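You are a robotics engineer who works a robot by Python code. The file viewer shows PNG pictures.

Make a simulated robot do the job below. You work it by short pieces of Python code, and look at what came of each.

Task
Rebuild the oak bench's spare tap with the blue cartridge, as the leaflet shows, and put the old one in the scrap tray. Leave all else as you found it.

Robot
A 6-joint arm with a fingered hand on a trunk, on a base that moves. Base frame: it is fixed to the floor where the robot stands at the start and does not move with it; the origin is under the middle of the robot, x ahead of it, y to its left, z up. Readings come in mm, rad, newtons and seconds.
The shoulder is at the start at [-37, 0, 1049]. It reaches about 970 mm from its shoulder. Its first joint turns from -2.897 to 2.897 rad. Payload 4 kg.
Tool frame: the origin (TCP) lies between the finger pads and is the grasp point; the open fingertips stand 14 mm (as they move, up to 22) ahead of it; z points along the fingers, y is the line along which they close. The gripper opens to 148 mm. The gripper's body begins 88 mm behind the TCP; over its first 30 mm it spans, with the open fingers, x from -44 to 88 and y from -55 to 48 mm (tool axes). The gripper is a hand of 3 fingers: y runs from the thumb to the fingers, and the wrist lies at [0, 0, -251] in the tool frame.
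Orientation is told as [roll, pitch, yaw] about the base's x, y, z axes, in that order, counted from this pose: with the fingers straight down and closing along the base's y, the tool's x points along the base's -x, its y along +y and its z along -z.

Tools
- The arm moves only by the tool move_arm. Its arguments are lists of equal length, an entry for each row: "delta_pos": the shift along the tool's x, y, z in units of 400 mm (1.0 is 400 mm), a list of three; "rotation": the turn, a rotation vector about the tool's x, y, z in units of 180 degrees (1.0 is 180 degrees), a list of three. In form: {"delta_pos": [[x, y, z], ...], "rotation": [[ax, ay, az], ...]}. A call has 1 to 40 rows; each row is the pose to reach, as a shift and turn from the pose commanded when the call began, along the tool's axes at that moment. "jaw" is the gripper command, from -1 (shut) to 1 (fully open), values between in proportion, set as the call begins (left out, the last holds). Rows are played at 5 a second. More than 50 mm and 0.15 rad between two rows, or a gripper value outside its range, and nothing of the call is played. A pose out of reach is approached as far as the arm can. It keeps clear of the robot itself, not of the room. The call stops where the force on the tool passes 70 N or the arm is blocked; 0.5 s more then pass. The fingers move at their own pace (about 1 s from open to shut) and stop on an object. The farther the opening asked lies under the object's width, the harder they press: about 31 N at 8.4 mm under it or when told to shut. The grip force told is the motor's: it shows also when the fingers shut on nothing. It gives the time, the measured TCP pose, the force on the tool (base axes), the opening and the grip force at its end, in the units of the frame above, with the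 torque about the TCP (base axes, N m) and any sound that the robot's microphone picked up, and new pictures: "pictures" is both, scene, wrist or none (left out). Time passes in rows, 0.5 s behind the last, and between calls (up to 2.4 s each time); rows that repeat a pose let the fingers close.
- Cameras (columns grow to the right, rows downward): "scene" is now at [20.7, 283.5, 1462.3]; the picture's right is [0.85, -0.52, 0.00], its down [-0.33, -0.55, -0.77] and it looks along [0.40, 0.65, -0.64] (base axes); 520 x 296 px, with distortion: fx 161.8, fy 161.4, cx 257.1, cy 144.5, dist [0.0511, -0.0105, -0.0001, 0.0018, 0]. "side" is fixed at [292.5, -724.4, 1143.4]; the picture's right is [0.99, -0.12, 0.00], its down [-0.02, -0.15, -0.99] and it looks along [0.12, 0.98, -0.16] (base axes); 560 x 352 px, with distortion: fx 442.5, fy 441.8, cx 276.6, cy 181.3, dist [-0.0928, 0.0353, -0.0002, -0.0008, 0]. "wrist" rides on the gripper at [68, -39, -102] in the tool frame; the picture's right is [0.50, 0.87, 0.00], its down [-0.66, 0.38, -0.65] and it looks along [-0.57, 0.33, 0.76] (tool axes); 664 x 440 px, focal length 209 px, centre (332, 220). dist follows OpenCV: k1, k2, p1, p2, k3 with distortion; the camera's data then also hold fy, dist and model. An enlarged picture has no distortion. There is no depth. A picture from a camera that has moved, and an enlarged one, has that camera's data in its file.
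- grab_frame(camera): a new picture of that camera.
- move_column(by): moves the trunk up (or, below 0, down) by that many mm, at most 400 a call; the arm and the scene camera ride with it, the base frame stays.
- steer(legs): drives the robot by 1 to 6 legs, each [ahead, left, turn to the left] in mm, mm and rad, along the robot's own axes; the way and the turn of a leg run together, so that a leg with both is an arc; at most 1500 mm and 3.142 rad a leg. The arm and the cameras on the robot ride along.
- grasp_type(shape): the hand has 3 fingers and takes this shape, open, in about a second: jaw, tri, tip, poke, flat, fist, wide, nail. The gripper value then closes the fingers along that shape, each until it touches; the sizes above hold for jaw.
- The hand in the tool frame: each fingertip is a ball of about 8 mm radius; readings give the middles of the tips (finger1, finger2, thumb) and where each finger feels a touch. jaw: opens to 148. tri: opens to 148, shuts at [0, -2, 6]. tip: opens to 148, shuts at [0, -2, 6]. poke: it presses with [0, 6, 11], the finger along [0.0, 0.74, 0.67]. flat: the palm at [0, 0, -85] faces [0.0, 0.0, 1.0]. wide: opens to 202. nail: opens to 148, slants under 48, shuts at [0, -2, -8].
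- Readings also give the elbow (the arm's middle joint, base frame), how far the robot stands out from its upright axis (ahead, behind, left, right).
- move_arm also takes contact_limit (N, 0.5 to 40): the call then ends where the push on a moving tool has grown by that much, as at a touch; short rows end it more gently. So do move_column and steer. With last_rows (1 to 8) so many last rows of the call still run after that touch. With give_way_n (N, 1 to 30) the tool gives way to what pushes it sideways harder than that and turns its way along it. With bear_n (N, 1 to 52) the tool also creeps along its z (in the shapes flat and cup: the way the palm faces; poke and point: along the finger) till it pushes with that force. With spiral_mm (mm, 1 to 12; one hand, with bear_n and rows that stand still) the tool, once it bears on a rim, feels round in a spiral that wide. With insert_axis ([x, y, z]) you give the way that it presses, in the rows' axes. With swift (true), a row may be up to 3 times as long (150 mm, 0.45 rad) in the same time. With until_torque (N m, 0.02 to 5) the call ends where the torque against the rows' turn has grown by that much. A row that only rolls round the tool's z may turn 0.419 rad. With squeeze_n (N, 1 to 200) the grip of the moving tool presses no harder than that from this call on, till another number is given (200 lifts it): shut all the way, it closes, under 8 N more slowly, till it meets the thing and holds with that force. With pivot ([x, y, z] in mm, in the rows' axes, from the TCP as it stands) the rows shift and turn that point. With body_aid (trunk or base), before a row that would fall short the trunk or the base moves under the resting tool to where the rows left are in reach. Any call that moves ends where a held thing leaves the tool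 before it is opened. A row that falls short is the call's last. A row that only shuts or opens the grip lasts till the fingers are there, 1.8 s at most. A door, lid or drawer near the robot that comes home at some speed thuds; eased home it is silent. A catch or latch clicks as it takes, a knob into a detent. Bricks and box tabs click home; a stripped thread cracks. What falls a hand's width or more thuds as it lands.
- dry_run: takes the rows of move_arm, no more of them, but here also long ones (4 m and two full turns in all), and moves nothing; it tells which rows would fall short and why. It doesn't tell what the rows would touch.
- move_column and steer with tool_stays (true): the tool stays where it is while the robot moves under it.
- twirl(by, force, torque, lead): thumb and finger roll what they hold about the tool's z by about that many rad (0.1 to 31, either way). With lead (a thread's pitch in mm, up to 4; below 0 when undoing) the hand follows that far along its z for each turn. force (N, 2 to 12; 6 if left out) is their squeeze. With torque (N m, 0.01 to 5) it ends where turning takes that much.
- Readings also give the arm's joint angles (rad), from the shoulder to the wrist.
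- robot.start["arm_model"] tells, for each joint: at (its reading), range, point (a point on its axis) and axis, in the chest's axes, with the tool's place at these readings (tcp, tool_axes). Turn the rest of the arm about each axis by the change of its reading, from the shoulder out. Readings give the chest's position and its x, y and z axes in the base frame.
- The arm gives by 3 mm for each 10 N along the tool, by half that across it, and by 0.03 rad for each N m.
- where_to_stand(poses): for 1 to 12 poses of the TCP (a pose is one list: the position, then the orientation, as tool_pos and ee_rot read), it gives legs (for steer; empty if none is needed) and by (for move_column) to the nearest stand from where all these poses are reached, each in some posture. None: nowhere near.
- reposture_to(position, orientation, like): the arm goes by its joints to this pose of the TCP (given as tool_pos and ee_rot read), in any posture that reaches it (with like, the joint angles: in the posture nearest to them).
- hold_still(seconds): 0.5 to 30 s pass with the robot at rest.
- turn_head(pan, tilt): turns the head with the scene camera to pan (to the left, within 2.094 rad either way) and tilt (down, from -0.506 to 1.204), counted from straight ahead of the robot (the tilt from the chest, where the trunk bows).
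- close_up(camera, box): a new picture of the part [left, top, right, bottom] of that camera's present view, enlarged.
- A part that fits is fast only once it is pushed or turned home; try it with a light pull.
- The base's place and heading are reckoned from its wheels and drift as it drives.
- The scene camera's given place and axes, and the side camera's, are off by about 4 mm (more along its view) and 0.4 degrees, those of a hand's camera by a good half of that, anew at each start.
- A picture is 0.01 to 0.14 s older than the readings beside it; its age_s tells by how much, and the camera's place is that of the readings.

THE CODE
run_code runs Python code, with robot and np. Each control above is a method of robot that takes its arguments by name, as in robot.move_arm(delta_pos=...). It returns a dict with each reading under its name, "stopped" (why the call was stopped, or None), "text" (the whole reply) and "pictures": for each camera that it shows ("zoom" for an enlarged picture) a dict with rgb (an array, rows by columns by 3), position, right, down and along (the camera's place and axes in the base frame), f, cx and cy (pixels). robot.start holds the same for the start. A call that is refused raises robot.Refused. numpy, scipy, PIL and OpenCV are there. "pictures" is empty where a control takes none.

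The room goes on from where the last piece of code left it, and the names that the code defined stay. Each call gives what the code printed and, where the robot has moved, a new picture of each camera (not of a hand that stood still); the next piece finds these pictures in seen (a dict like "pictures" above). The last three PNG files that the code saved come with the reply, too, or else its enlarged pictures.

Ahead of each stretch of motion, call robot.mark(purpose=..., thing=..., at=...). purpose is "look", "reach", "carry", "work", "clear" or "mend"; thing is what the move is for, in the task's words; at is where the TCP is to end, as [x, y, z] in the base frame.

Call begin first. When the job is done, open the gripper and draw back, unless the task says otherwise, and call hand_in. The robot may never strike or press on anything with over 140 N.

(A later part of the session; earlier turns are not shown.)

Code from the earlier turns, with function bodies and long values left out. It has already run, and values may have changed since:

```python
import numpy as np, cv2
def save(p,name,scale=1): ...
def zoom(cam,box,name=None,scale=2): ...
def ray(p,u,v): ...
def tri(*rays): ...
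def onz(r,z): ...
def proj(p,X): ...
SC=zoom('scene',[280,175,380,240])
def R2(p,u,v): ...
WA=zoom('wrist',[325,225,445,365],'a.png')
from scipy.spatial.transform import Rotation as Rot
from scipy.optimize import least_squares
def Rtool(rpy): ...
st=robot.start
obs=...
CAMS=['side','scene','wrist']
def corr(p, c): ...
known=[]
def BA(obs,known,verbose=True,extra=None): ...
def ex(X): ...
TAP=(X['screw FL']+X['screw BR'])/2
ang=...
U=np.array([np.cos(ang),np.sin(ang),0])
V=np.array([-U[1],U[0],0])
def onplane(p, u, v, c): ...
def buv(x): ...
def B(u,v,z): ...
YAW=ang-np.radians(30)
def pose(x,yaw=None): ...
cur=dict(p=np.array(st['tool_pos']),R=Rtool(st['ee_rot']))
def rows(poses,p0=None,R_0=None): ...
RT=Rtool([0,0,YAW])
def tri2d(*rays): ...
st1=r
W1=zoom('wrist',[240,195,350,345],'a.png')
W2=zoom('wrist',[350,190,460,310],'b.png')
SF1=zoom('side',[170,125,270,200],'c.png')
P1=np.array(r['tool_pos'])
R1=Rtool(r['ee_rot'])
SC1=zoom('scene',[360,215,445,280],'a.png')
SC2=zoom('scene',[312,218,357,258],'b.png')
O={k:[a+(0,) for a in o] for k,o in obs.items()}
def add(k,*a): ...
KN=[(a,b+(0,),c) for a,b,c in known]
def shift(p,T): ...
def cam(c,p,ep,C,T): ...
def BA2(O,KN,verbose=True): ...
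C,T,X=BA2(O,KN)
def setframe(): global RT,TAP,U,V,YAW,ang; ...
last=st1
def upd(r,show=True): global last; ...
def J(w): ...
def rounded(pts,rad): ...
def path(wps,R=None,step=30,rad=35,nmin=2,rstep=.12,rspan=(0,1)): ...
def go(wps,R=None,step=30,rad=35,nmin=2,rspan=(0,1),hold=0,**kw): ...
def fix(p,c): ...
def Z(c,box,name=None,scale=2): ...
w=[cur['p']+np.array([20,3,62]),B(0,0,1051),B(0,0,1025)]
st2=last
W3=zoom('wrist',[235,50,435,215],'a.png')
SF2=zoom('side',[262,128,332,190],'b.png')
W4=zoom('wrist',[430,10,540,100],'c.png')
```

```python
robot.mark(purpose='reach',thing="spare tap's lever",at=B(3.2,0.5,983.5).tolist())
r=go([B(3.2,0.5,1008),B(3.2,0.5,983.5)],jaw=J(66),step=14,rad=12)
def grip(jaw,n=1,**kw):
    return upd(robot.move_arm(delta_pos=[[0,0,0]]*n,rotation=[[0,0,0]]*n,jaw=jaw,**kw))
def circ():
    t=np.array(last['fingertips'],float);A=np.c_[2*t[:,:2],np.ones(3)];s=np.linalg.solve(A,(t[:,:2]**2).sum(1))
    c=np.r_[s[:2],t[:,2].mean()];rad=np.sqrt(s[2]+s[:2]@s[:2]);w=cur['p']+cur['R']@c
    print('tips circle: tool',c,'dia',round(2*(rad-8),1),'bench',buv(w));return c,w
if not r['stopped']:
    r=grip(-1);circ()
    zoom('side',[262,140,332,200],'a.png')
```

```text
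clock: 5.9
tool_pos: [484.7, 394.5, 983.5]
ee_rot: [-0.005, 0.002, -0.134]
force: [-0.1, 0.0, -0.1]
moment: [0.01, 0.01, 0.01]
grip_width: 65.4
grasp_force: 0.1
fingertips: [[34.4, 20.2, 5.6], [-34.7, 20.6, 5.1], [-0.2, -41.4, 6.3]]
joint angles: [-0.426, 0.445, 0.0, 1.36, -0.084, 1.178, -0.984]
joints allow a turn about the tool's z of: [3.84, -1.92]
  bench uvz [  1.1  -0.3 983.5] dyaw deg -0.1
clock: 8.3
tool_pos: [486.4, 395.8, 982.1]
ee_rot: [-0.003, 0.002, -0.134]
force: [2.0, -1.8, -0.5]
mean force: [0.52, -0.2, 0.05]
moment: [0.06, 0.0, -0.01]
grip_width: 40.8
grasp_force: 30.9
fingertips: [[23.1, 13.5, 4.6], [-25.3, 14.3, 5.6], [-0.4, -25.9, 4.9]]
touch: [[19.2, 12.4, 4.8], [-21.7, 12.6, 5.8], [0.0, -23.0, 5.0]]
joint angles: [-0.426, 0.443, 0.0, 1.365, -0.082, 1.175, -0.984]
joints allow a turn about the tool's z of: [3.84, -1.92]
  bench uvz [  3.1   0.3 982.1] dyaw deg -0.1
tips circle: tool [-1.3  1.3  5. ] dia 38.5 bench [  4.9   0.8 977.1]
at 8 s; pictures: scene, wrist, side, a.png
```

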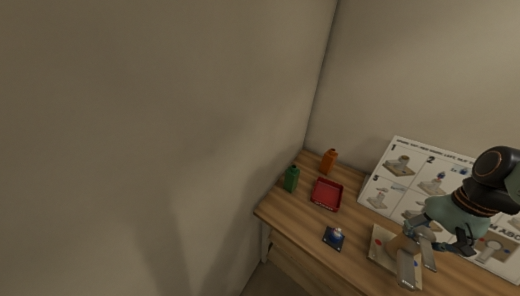

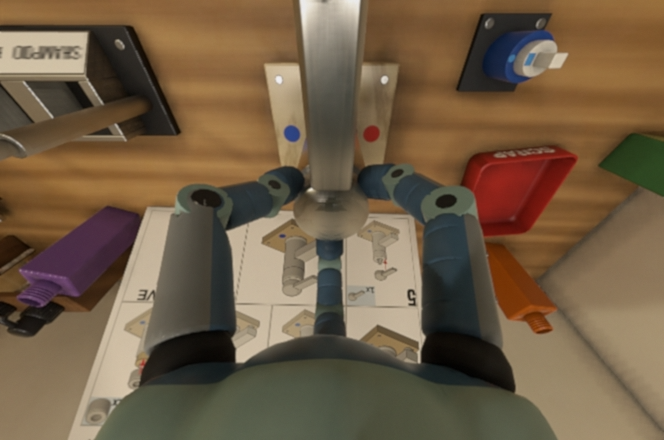

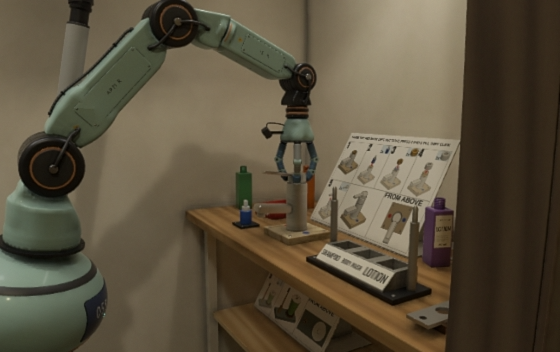

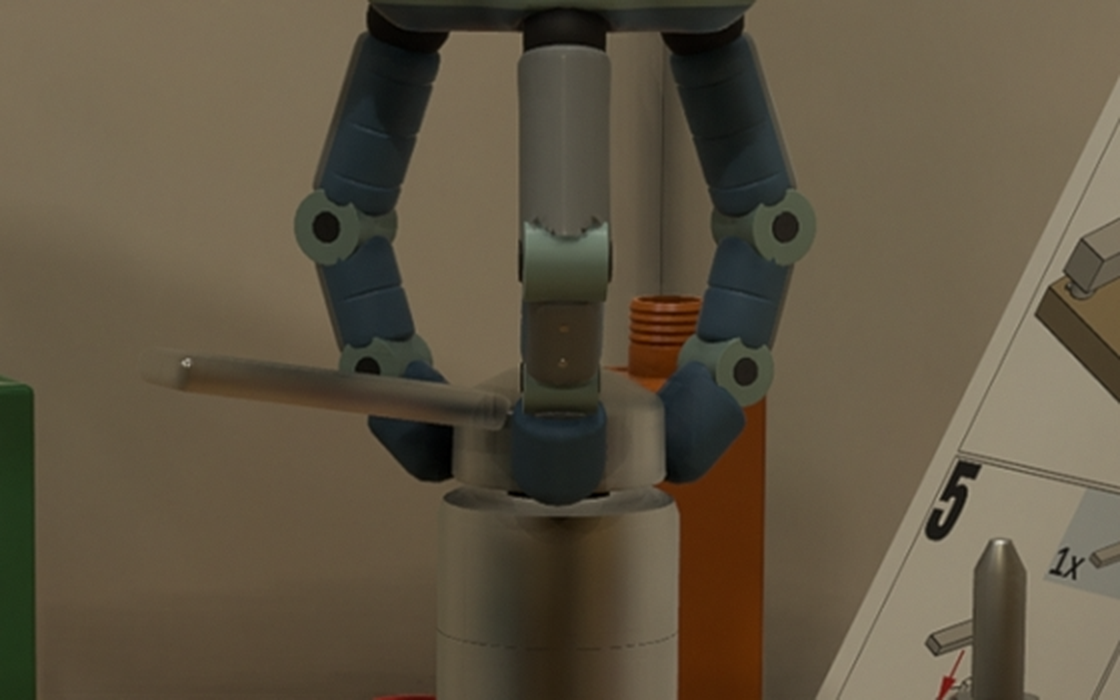

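```python
g=robot.grab_frame(camera='wrist');print(g.keys(),g['text'])
def wpose(p=None):
    # hand pose from the wrist camera's given place (same mount each time)
    p=robot.grab_frame(camera='wrist')['pictures']['wrist'] if p is None else p
    M=np.array([p['right'],p['down'],p['along']],float).T
    R=M@MNT_R.T;return np.array(p['position'])-R@MNT_P,R
mp=[];mr=[]
for s_,p_ in ((st,WA),(st1,W1),(st2,W3),(last,g['pictures']['wrist'])):
    R_=Rtool(s_['ee_rot']);M=np.array([p_['right'],p_['down'],p_['along']],float).T
    mp.append(R_.T@(p_['position']-np.array(s_['tool_pos'])));mr.append(R_.T@M);print(mp[-1],Rot.from_matrix(mr[0].T@mr[-1]).as_rotvec()*1e3)
LEV_GRIP=dict(p=cur['p'].copy(),R=cur['R'].copy(),tips=last['fingertips'])
WL0=Z('wrist',[235,100,435,260]);SL0=Z('side',[262,140,332,200])
robot.mark(purpose='work',thing="spare tap's lever",at=(cur['p']+[0,0,36]).tolist())
p0=cur['p'].copy()
ps=[(p0+[0,0,d],cur['R']) for d in (2,4.5,7,10,13,17,22,27,32,36)]
r=upd(robot.move_arm(**rows(ps)));circ()
zoom('side',[262,130,332,200],'a.png')
```

```text
dict_keys(['stopped', 'text', 'taken', 'pictures']) taken
[  67.9  -37.8 -100.6] [-0.  0. -0.]
[  68.5  -40.3 -101.1] [ 0.8  0.8 -1.6]
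[  68.6  -39.  -102.2] [ 2.8 -0.9 -0.6]
[  67.2  -38.6 -101.7] [ 3.  -1.7 -0.1]
clock: 10.4
tool_pos: [485.8, 393.6, 1009.5]
ee_rot: [-0.005, 0.002, -0.134]
force: [-0.6, -3.0, 4.5]
moment: [-0.04, 0.0, 0.0]
grip_width: 3.1
grasp_force: 0.1
fingertips: [[12.4, 6.1, 4.4], [-11.9, 7.6, 5.9], [-0.4, -9.2, 6.4]]
touch: [-, -, [-3.8, -9.1, 16.3]]
joint angles: [-0.431, 0.426, 0.0, 1.318, -0.084, 1.239, -0.983]
joints allow a turn about the tool's z of: [3.84, -1.92]
stopped in row 9: the held thing left the tool; the commanded pose is now the measured one
  bench uvz [   1.7   -1.5 1009.5] dyaw deg -0.1
tips circle: tool [0.  3.4 5.6] dia 9.3 bench [   3.4    1.4 1003.9]
at 10 s; pictures: scene, wrist, side, a.png
```

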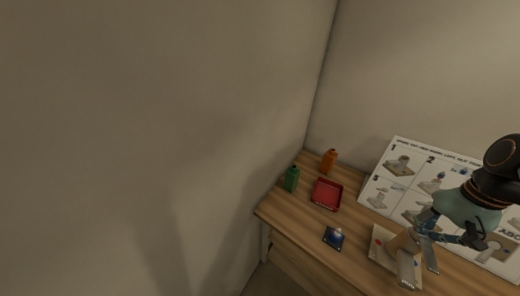

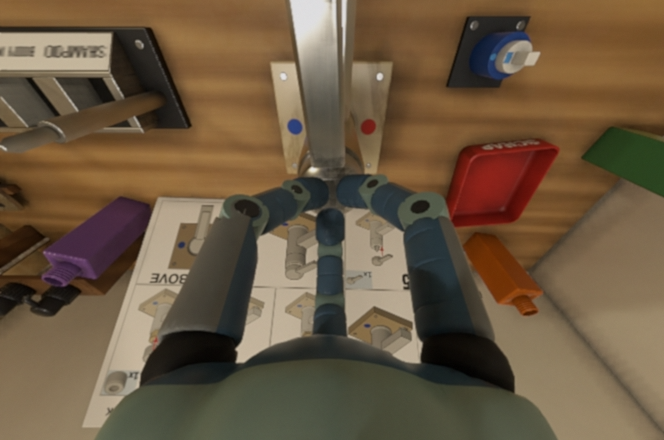

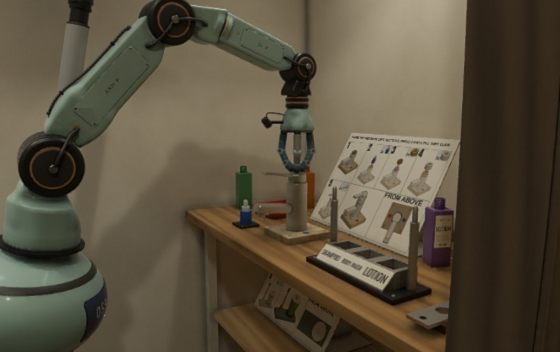

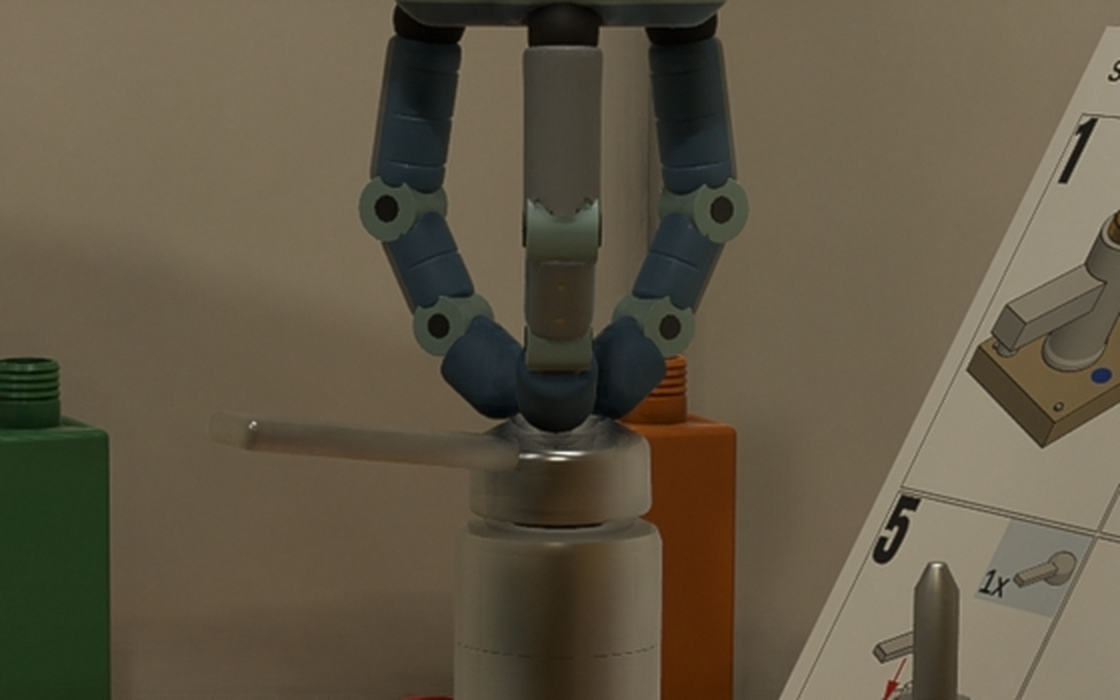

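```python
S1b=Z('side',[258,160,318,200],'a.png');WL1=Z('wrist',[235,0,435,220],'b.png');C2=Z('scene',[385,215,460,290],'c.png')
print(last['text'])
```

```text
clock: 10.4
tool_pos: [485.8, 393.6, 1009.5]
ee_rot: [-0.005, 0.002, -0.134]
force: [-0.6, -3.0, 4.5]
moment: [-0.04, 0.0, 0.0]
grip_width: 3.1
grasp_force: 0.1
shape: jaw
fingertips: [[12.4, 6.1, 4.4], [-11.9, 7.6, 5.9], [-0.4, -9.2, 6.4]]
touch: [-, -, [-3.8, -9.1, 16.3]]
joint angles: [-0.431, 0.426, 0.0, 1.318, -0.084, 1.239, -0.983]
elbow: [180.5, 251.9, 1334.7]
joints allow a turn about the tool's z of: [3.84, -1.92]
trunk travel left (down, up): [-200.0, 117.0]
robot x, y, heading: [-9.8, 172.1, 0.001]
stands out: [552.0, 309.0, 410.0, 260.0]
chest position: [-77.1, 172.0, 1054.1]
chest axes: [[0.9839, 0.0007, -0.1786], [-0.0006, 1.0, 0.0003], [0.1786, -0.0002, 0.9839]]
head pan, tilt: [1.025, 0.698]
stopped in row 9: the held thing left the tool; the commanded pose is now the measured one
at 10 s; pictures: a.png, b.png, c.png
```

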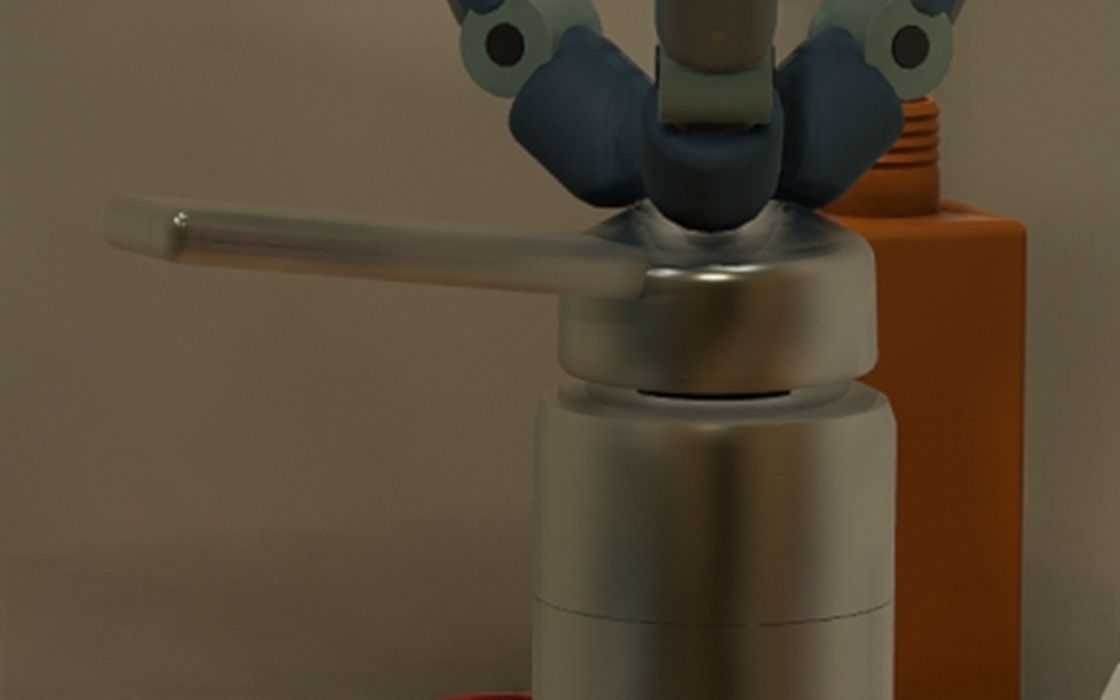

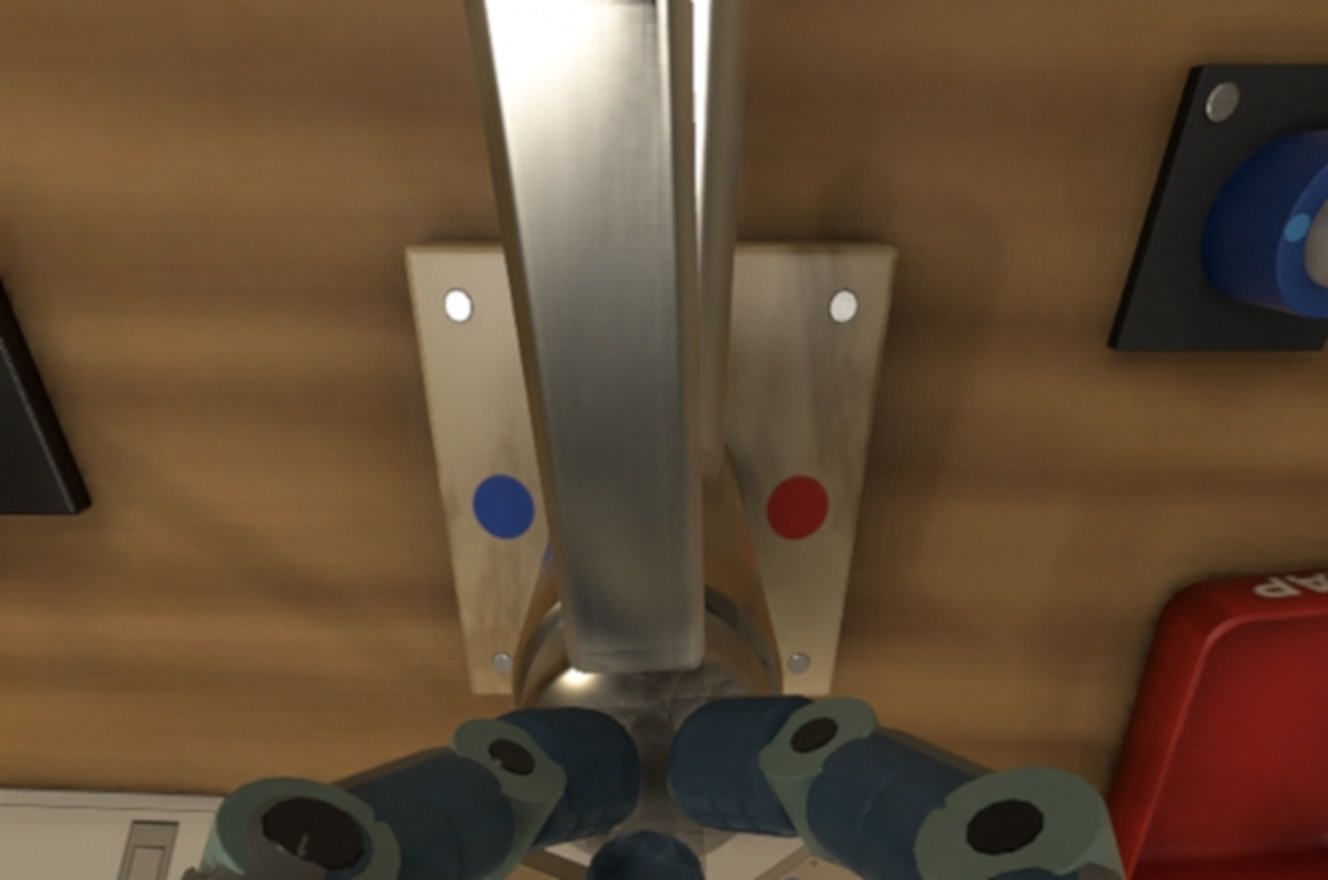

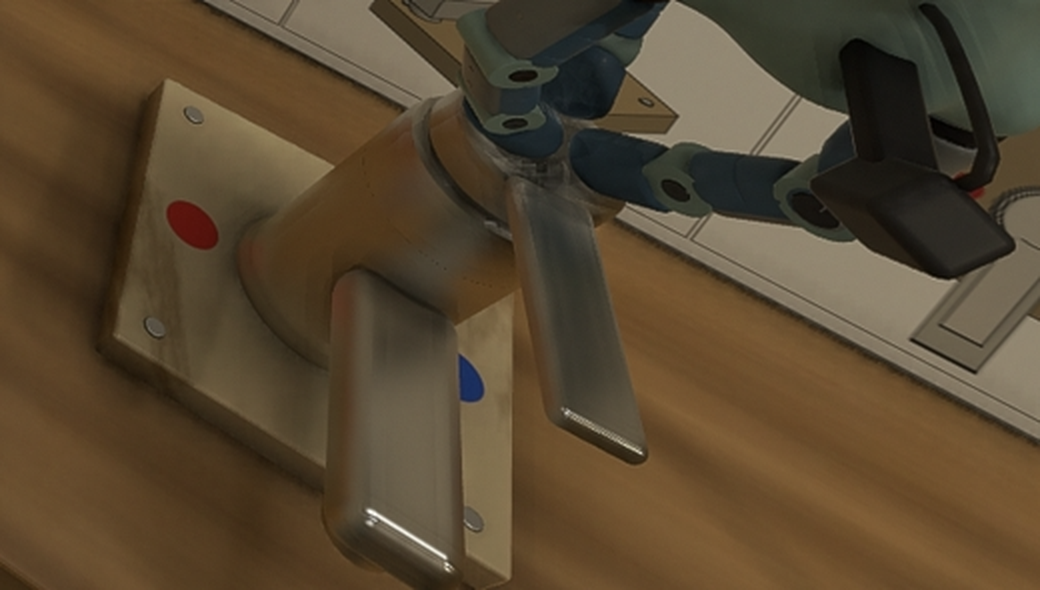

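```python
np.set_printoptions(precision=2,suppress=True)
for i in range(2):
    a=robot.grab_frame(camera='scene')['pictures']['scene'];b=robot.grab_frame(camera='wrist')['pictures']['wrist']
    print(a['position'],np.array(a['along'])*1e3,b['position'],np.array(b['along'])*1e3)
print(SC1['position'],np.array(SC1['along'])*1e3)
print(seen['scene']['position'],seen['wrist']['position'])
p_=b;R_=Rtool(last['ee_rot']);M=np.array([p_['right'],p_['down'],p_['along']],float).T
mp.append(R_.T@(p_['position']-np.array(last['tool_pos'])));mr.append(R_.T@M);print(mp[-1],Rot.from_matrix(mr[0].T@mr[-1]).as_rotvec()*1e3)
print(np.mean(mp,0),np.mean(mr,0))
lt=tri(R2(S1b,180,218),R2(C2,643,455));print('lever tip R',lt,buv(lt[0]))
```

```text
[   9.8  455.8 1462.4] [ 397.3  655.1 -642.6] [ 412.7  365.5 1110.5] [ 602.3  242.9 -760.4]
[   9.8  455.8 1462.4] [ 397.3  655.1 -642.6] [ 412.7  365.5 1110.5] [ 602.3  242.9 -760.4]
[   9.7  458.  1462.1] [ 397.2  654.5 -643.4]
[   9.8  455.8 1462.4] [ 412.7  365.5 1110.5]
[  68.89  -38.12 -100.67] [ 3.39 -1.55 -0.37]
[  68.21  -38.76 -101.23] [[ 0.5  -0.66 -0.57]
 [ 0.87  0.38  0.33]
 [ 0.   -0.65  0.76]]
lever tip R (array([398.93, 341.99, 998.77]), [0.6628830494708446, 0.6628830494707636]) [-98.25 -16.08 998.77]
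at 10 s; pictures: none, as the robot has not moved
```

```python
np.set_printoptions(precision=1,suppress=True)
# from here on the commanded pose is tracked; it is re-based on the reading only after a stop
cmd=dict(p=cur['p'].copy(),R=cur['R'].copy())
def play(ps,show=True,**kw):
    r=robot.move_arm(**rows(ps,cmd['p'],cmd['R']),**kw);upd(r,show)
    if r['stopped'] or 'bear_n' in kw or 'give_way_n' in kw or 'commanded pose is now' in r['text']:
        cmd['p']=cur['p'].copy();cmd['R']=cur['R'].copy()
    else: cmd['p']=np.array(ps[-1][0],float);cmd['R']=ps[-1][1].copy()
    if show: print('  cmd uvz',buv(cmd['p']))
    return r
def path(wps,R=None,step=30,rad=35,nmin=2,rstep=.12,rspan=(0,1)):
    pts=rounded([cmd['p']]+list(wps),rad);s=np.r_[0,np.cumsum(np.linalg.norm(np.diff(pts,axis=0),axis=1))]
    R=RT if R is None else R
    rv=Rot.from_matrix(cmd['R'].T@R).as_rotvec()
    n=max(nmin,int(np.ceil(1.3*s[-1]/step)),int(np.ceil(1.3*np.linalg.norm(rv)/rstep/(rspan[1]-rspan[0]))))
    t=np.arange(1,n+1)/n;e=.4*t+.6*(3*t*t-2*t**3)
    out=[]
    for f in e:
        p=np.array([np.interp(f*s[-1],s,pts[:,i]) for i in range(3)])
        g=np.clip((f-rspan[0])/(rspan[1]-rspan[0]),0,1)
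        out.append((p,cmd['R']@Rot.from_rotvec(rv*g).as_matrix()))
    return out
def go(wps,R=None,step=30,rad=35,nmin=2,rspan=(0,1),hold=0,**kw):
    ps=path(wps,R,step,rad,nmin,rspan=rspan);ps+=[ps[-1]]*hold
    return play(ps,**kw)
def grip(jaw,n=1,**kw): return play([(cmd['p'],cmd['R'])]*n,jaw=jaw,**kw)
robot.mark(purpose='mend',thing="spare tap's lever",at=B(4.2,0.6,981).tolist())
ps=[(B(2.5,-0.8,1011),RT),(B(3.5,0,1011),RT),(B(4.2,0.6,1008),RT)]+[(B(4.2,0.6,z),RT) for z in (1001,992,985,981)]
r=play(ps,jaw=J(66))
if not r['stopped']:
    r=grip(-1);circ()
    SL1=Z('side',[258,160,318,200],'a.png')
```

```text
clock: 12.9
tool_pos: [485.9, 398.0, 979.2]
ee_rot: [0.002, -0.002, -0.136]
force: [0.2, 0.3, 0.4]
moment: [-0.01, 0.0, 0.01]
grip_width: 65.9
grasp_force: 0.1
fingertips: [[35.1, 20.1, 6.2], [-36.0, 20.4, 5.9], [-0.5, -41.2, 5.8]]
joint angles: [-0.426, 0.45, 0.0, 1.368, -0.08, 1.157, -0.983]
joints allow a turn about the tool's z of: [3.84, -1.92]
  bench uvz [  3.5   2.5 979.2] dyaw deg -0.2
  cmd uvz [  4.2   0.6 981. ]
clock: 14.4
tool_pos: [485.9, 398.1, 979.6]
ee_rot: [0.002, -0.002, -0.136]
force: [-0.3, 0.3, -0.4]
mean force: [-0.04, -0.12, 0.22]
moment: [0.01, 0.02, 0.04]
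grip_width: 43.4
grasp_force: 7.9
fingertips: [[24.2, 13.0, 5.6], [-25.2, 13.8, 5.8], [-0.2, -31.2, 5.4]]
touch: [[20.0, 10.9, 7.7], [-21.1, 10.5, 6.6], [0.3, -25.0, 7.5]]
joint angles: [-0.426, 0.45, 0.0, 1.368, -0.08, 1.157, -0.983]
joints allow a turn about the tool's z of: [3.84, -1.92]
  bench uvz [  3.6   2.6 979.6] dyaw deg -0.2
  cmd uvz [  4.2   0.6 981. ]
tips circle: tool [-0.8 -2.1  5.6] dia 42.3 bench [  3.2   0.4 974. ]
at 14 s; pictures: scene, wrist, side, a.png
```

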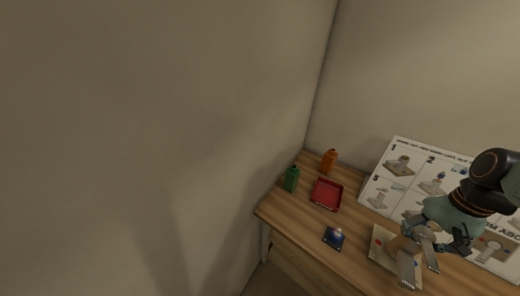

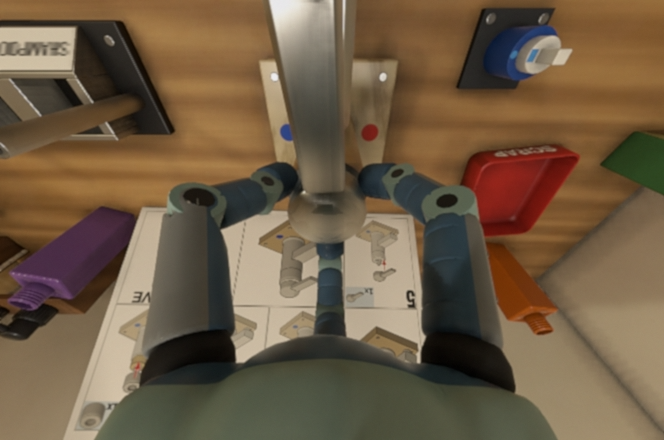

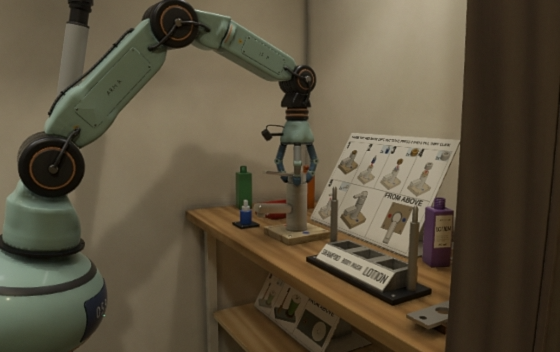

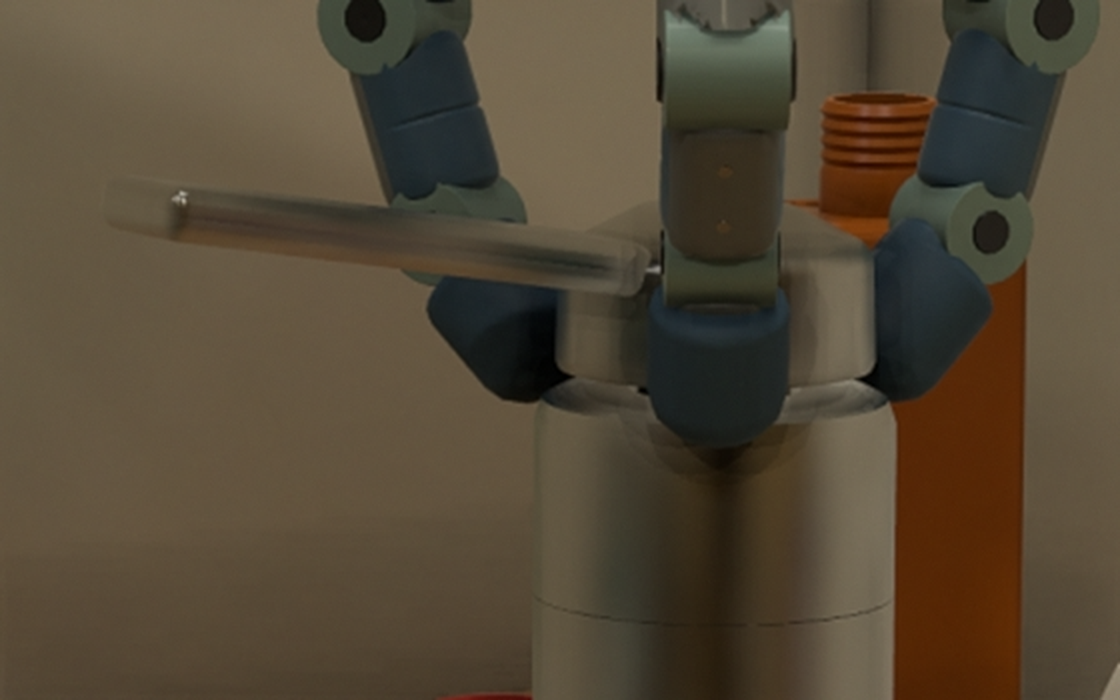

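```python
robot.mark(purpose='work',thing="spare tap's lever",at=B(4.2,0.2,989).tolist())
ps=[(B(4.2,0.4,z),RT) for z in (981.5,983,985,987,989)]
r=play(ps,contact_limit=14);circ()
SL2=Z('side',[258,160,318,200],'a.png')
```

```text
clock: 15.9
tool_pos: [486.5, 397.9, 984.7]
ee_rot: [0.004, -0.002, -0.136]
force: [-0.7, 0.6, -1.5]
moment: [0.01, 0.01, 0.01]
grip_width: 43.0
grasp_force: 20.2
fingertips: [[22.4, 13.6, 5.4], [-24.4, 14.1, 5.5], [0.3, -28.7, 5.6]]
touch: [[17.6, 12.1, 5.3], [-21.4, 10.8, 4.8], [0.0, -24.0, 4.7]]
joint angles: [-0.428, 0.445, 0.0, 1.356, -0.079, 1.175, -0.984]
joints allow a turn about the tool's z of: [3.84, -1.92]
heard: pop
  bench uvz [  4.    2.2 984.7] dyaw deg -0.2
  cmd uvz [  4.2   0.4 989. ]
tips circle: tool [-1.2 -1.   5.5] dia 39.4 bench [  4.5   0.7 979.2]
at 16 s; pictures: scene, wrist, side, a.png
```

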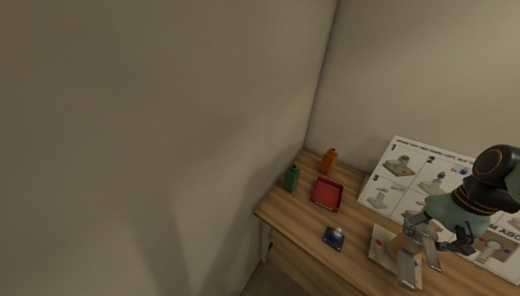

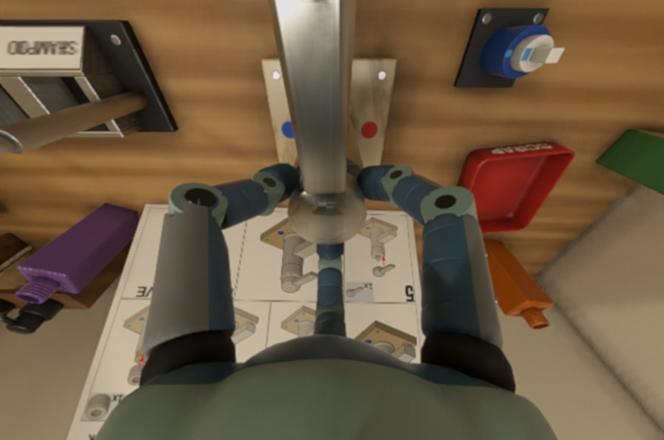

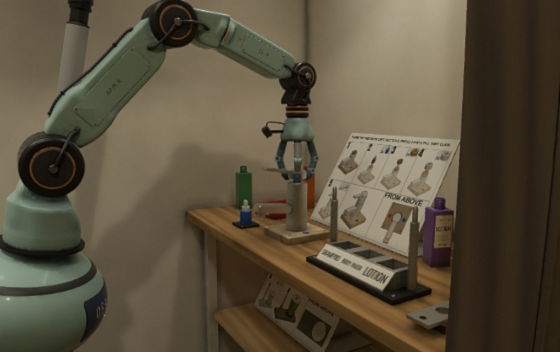

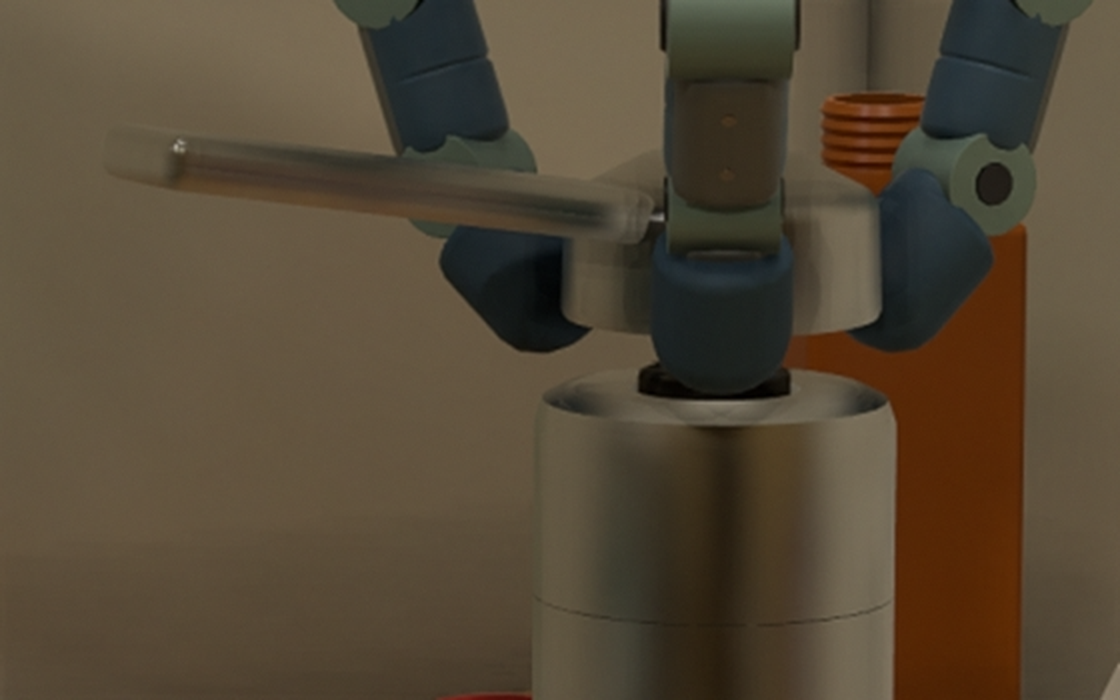

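```python
LEV_AT=(40,116)
robot.mark(purpose='carry',thing="spare tap's lever",at=B(*LEV_AT,842).tolist())
ps=[(B(4.0,0.0,z),RT) for z in (993,999,1006)]
p_save=cmd['p'].copy();cmd['p']=ps[-1][0]
ps+=path([B(4,0,1022),B(*LEV_AT,1022),B(*LEV_AT,853)],step=30,rad=30);cmd['p']=p_save
print(robot.dry_run(**rows(ps,cmd['p'],cmd['R']))['text'])
r=play(ps);circ()
S3=Z('side',[268,165,328,205],'a.png');C3=Z('scene',[345,190,440,265],'b.png')
```

```text
every row is in reach
fingertips at the last pose, as now bent (base frame): [[455.0, 535.0, 845.0], [503.0, 529.0, 844.0], [472.0, 489.0, 844.0]]
clock: 19.5
tool_pos: [475.8, 519.3, 849.6]
ee_rot: [0.002, -0.002, -0.136]
force: [-0.5, 0.4, -0.9]
moment: [0.03, 0.0, -0.01]
grip_width: 43.3
grasp_force: 31.0
fingertips: [[22.2, 13.9, 4.7], [-23.9, 14.9, 5.5], [0.4, -28.5, 4.6]]
touch: [[18.4, 12.0, 5.4], [-21.1, 12.6, 4.8], [0.3, -24.7, 4.8]]
joint angles: [-0.599, 0.742, 0.0, 1.248, -0.119, 1.004, -0.778]
joints allow a turn about the tool's z of: [3.665, -2.094]
  bench uvz [ 40.5 118.5 849.6] dyaw deg -0.2
  cmd uvz [ 40. 116. 853.]
tips circle: tool [-1.2 -0.9  4.9] dia 39.3 bench [ 41.1 117.1 844.7]
at 19 s; pictures: scene, wrist, side, a.png, b.png
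```

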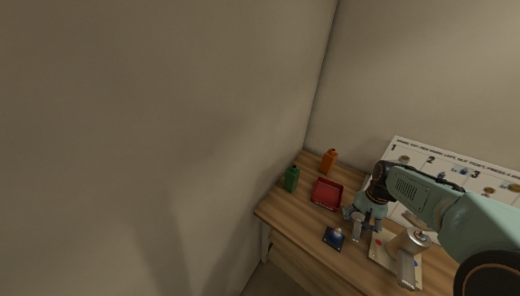

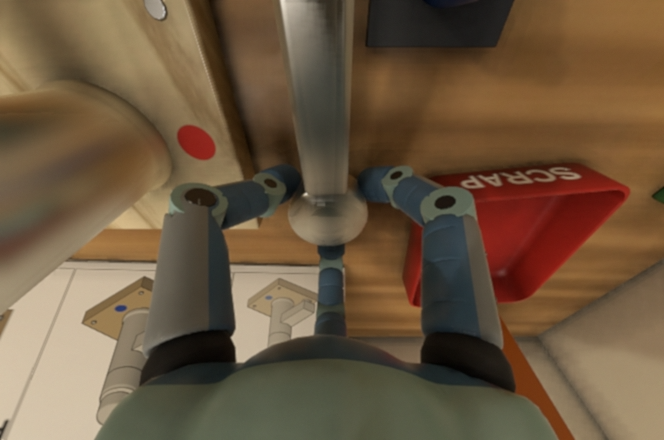

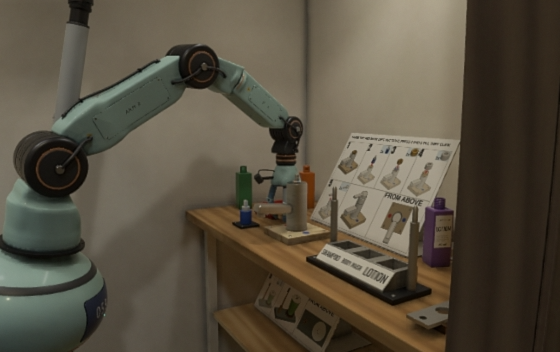

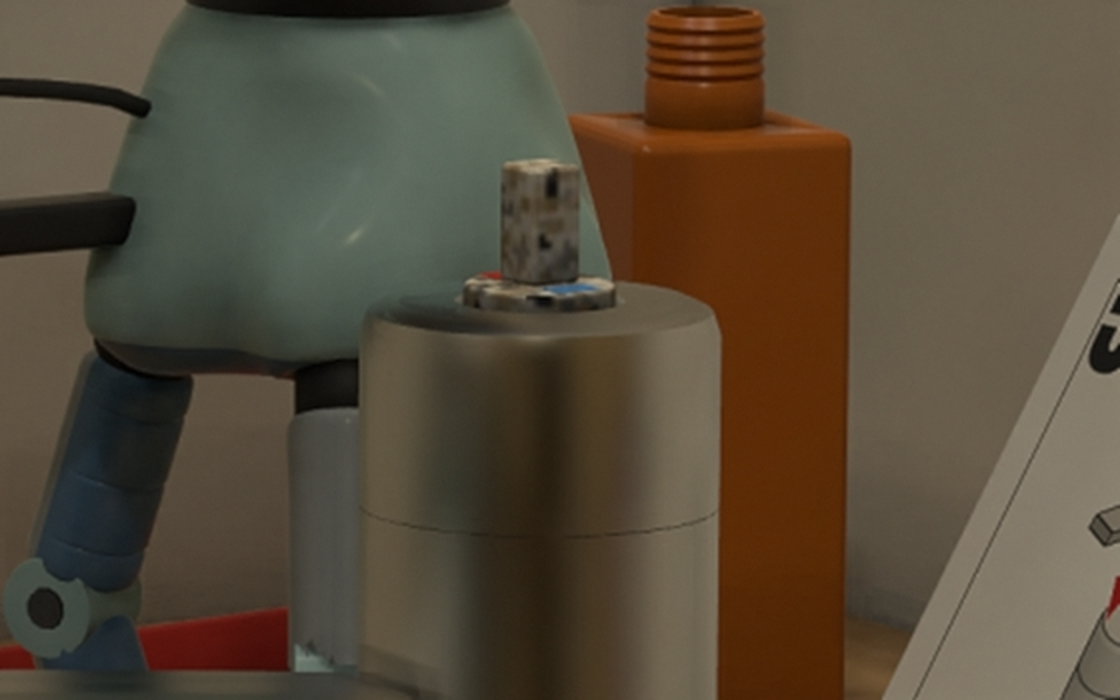

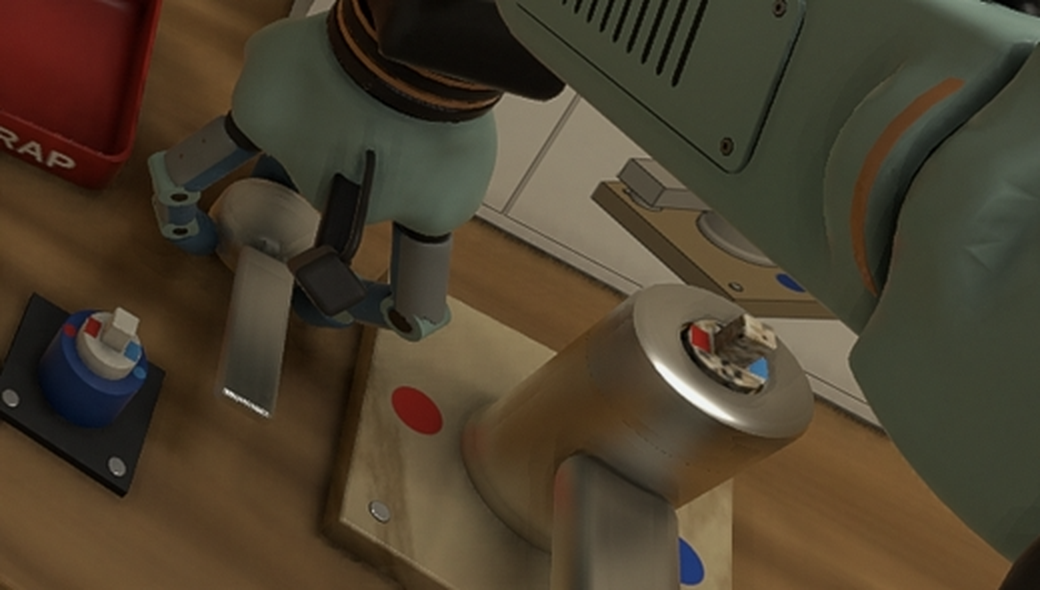

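```python
WLc=Z('wrist',[235,0,435,260])
ps=[(B(*LEV_AT,z),RT) for z in (850,847,845,843,841,839,837,835)]
r=play(ps,contact_limit=3);circ()
C4=Z('scene',[335,200,385,250],'a.png')
```

```text
clock: 21.8
tool_pos: [476.1, 518.8, 834.1]
ee_rot: [0.004, -0.002, -0.136]
force: [-0.3, 0.3, 0.8]
moment: [0.0, -0.03, -0.02]
grip_width: 43.3
grasp_force: 31.0
fingertips: [[22.2, 13.9, 4.7], [-23.9, 14.9, 5.5], [0.4, -28.5, 4.6]]
touch: [[18.0, 12.0, 5.1], [-21.1, 12.0, 4.9], [-0.6, -23.9, 4.7]]
joint angles: [-0.595, 0.763, 0.0, 1.253, -0.12, 0.974, -0.778]
joints allow a turn about the tool's z of: [3.665, -2.094]
stopped in row 8: the force on the tool changed by as much as was asked; the commanded pose now lies on the row's line, as far along as the tool got
  bench uvz [ 40.6 117.9 834.1] dyaw deg -0.2
  cmd uvz [ 40.6 117.9 834.1]
tips circle: tool [-1.2 -0.9  4.9] dia 39.3 bench [ 41.2 116.5 829.2]
at 22 s; pictures: scene, wrist, side, a.png
```

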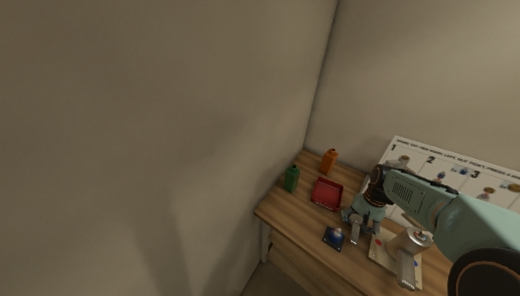

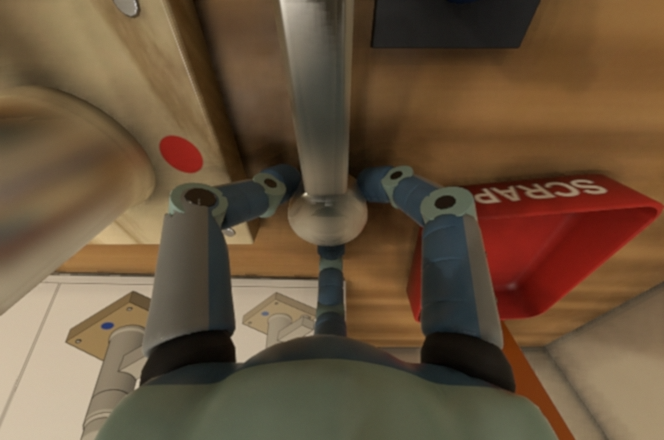

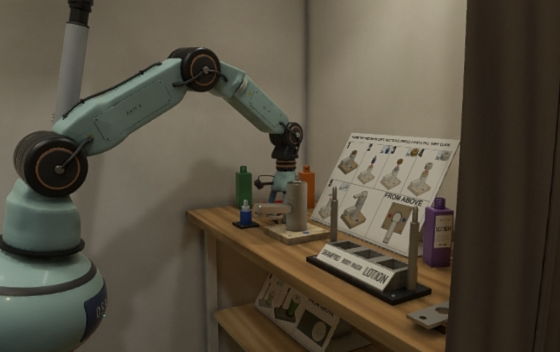

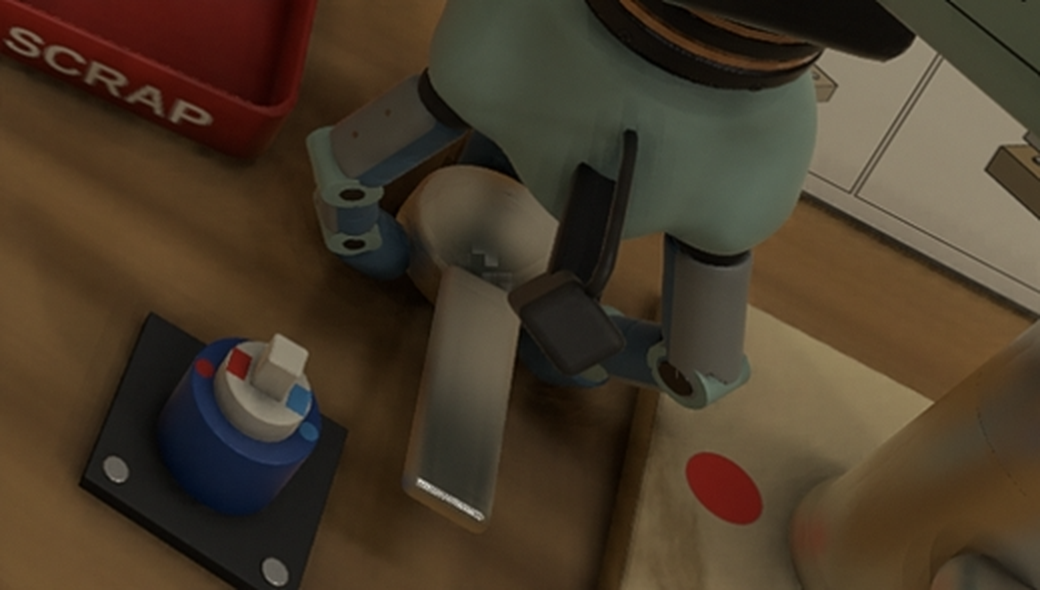

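```python
cmd['p']=B(40,118,834.1);cmd['R']=RT.copy()
robot.mark(purpose='clear',thing="spare tap's lever",at=B(40,118,835).tolist())
r=play([(B(40,118,834.6),RT),(B(40,118,835),RT)],jaw=J(64))
C5=Z('scene',[335,200,385,250],'a.png');WLd=Z('wrist',[235,0,435,260],'b.png')
```

```text
clock: 23.3
tool_pos: [474.6, 518.7, 834.7]
ee_rot: [0.004, -0.002, -0.136]
force: [-0.1, 0.6, 0.8]
moment: [0.01, 0.0, 0.01]
grip_width: 65.7
grasp_force: 0.1
fingertips: [[35.9, 20.0, 5.6], [-34.8, 19.8, 6.1], [0.0, -39.5, 5.6]]
touch: [[35.8, 20.6, 14.9], -, -]
joint angles: [-0.595, 0.763, 0.0, 1.253, -0.12, 0.977, -0.78]
joints allow a turn about the tool's z of: [3.665, -2.094]
  bench uvz [ 39.1 118.4 834.7] dyaw deg -0.2
  cmd uvz [ 40. 118. 835.]
at 23 s; pictures: scene, wrist, side, a.png, b.png
```

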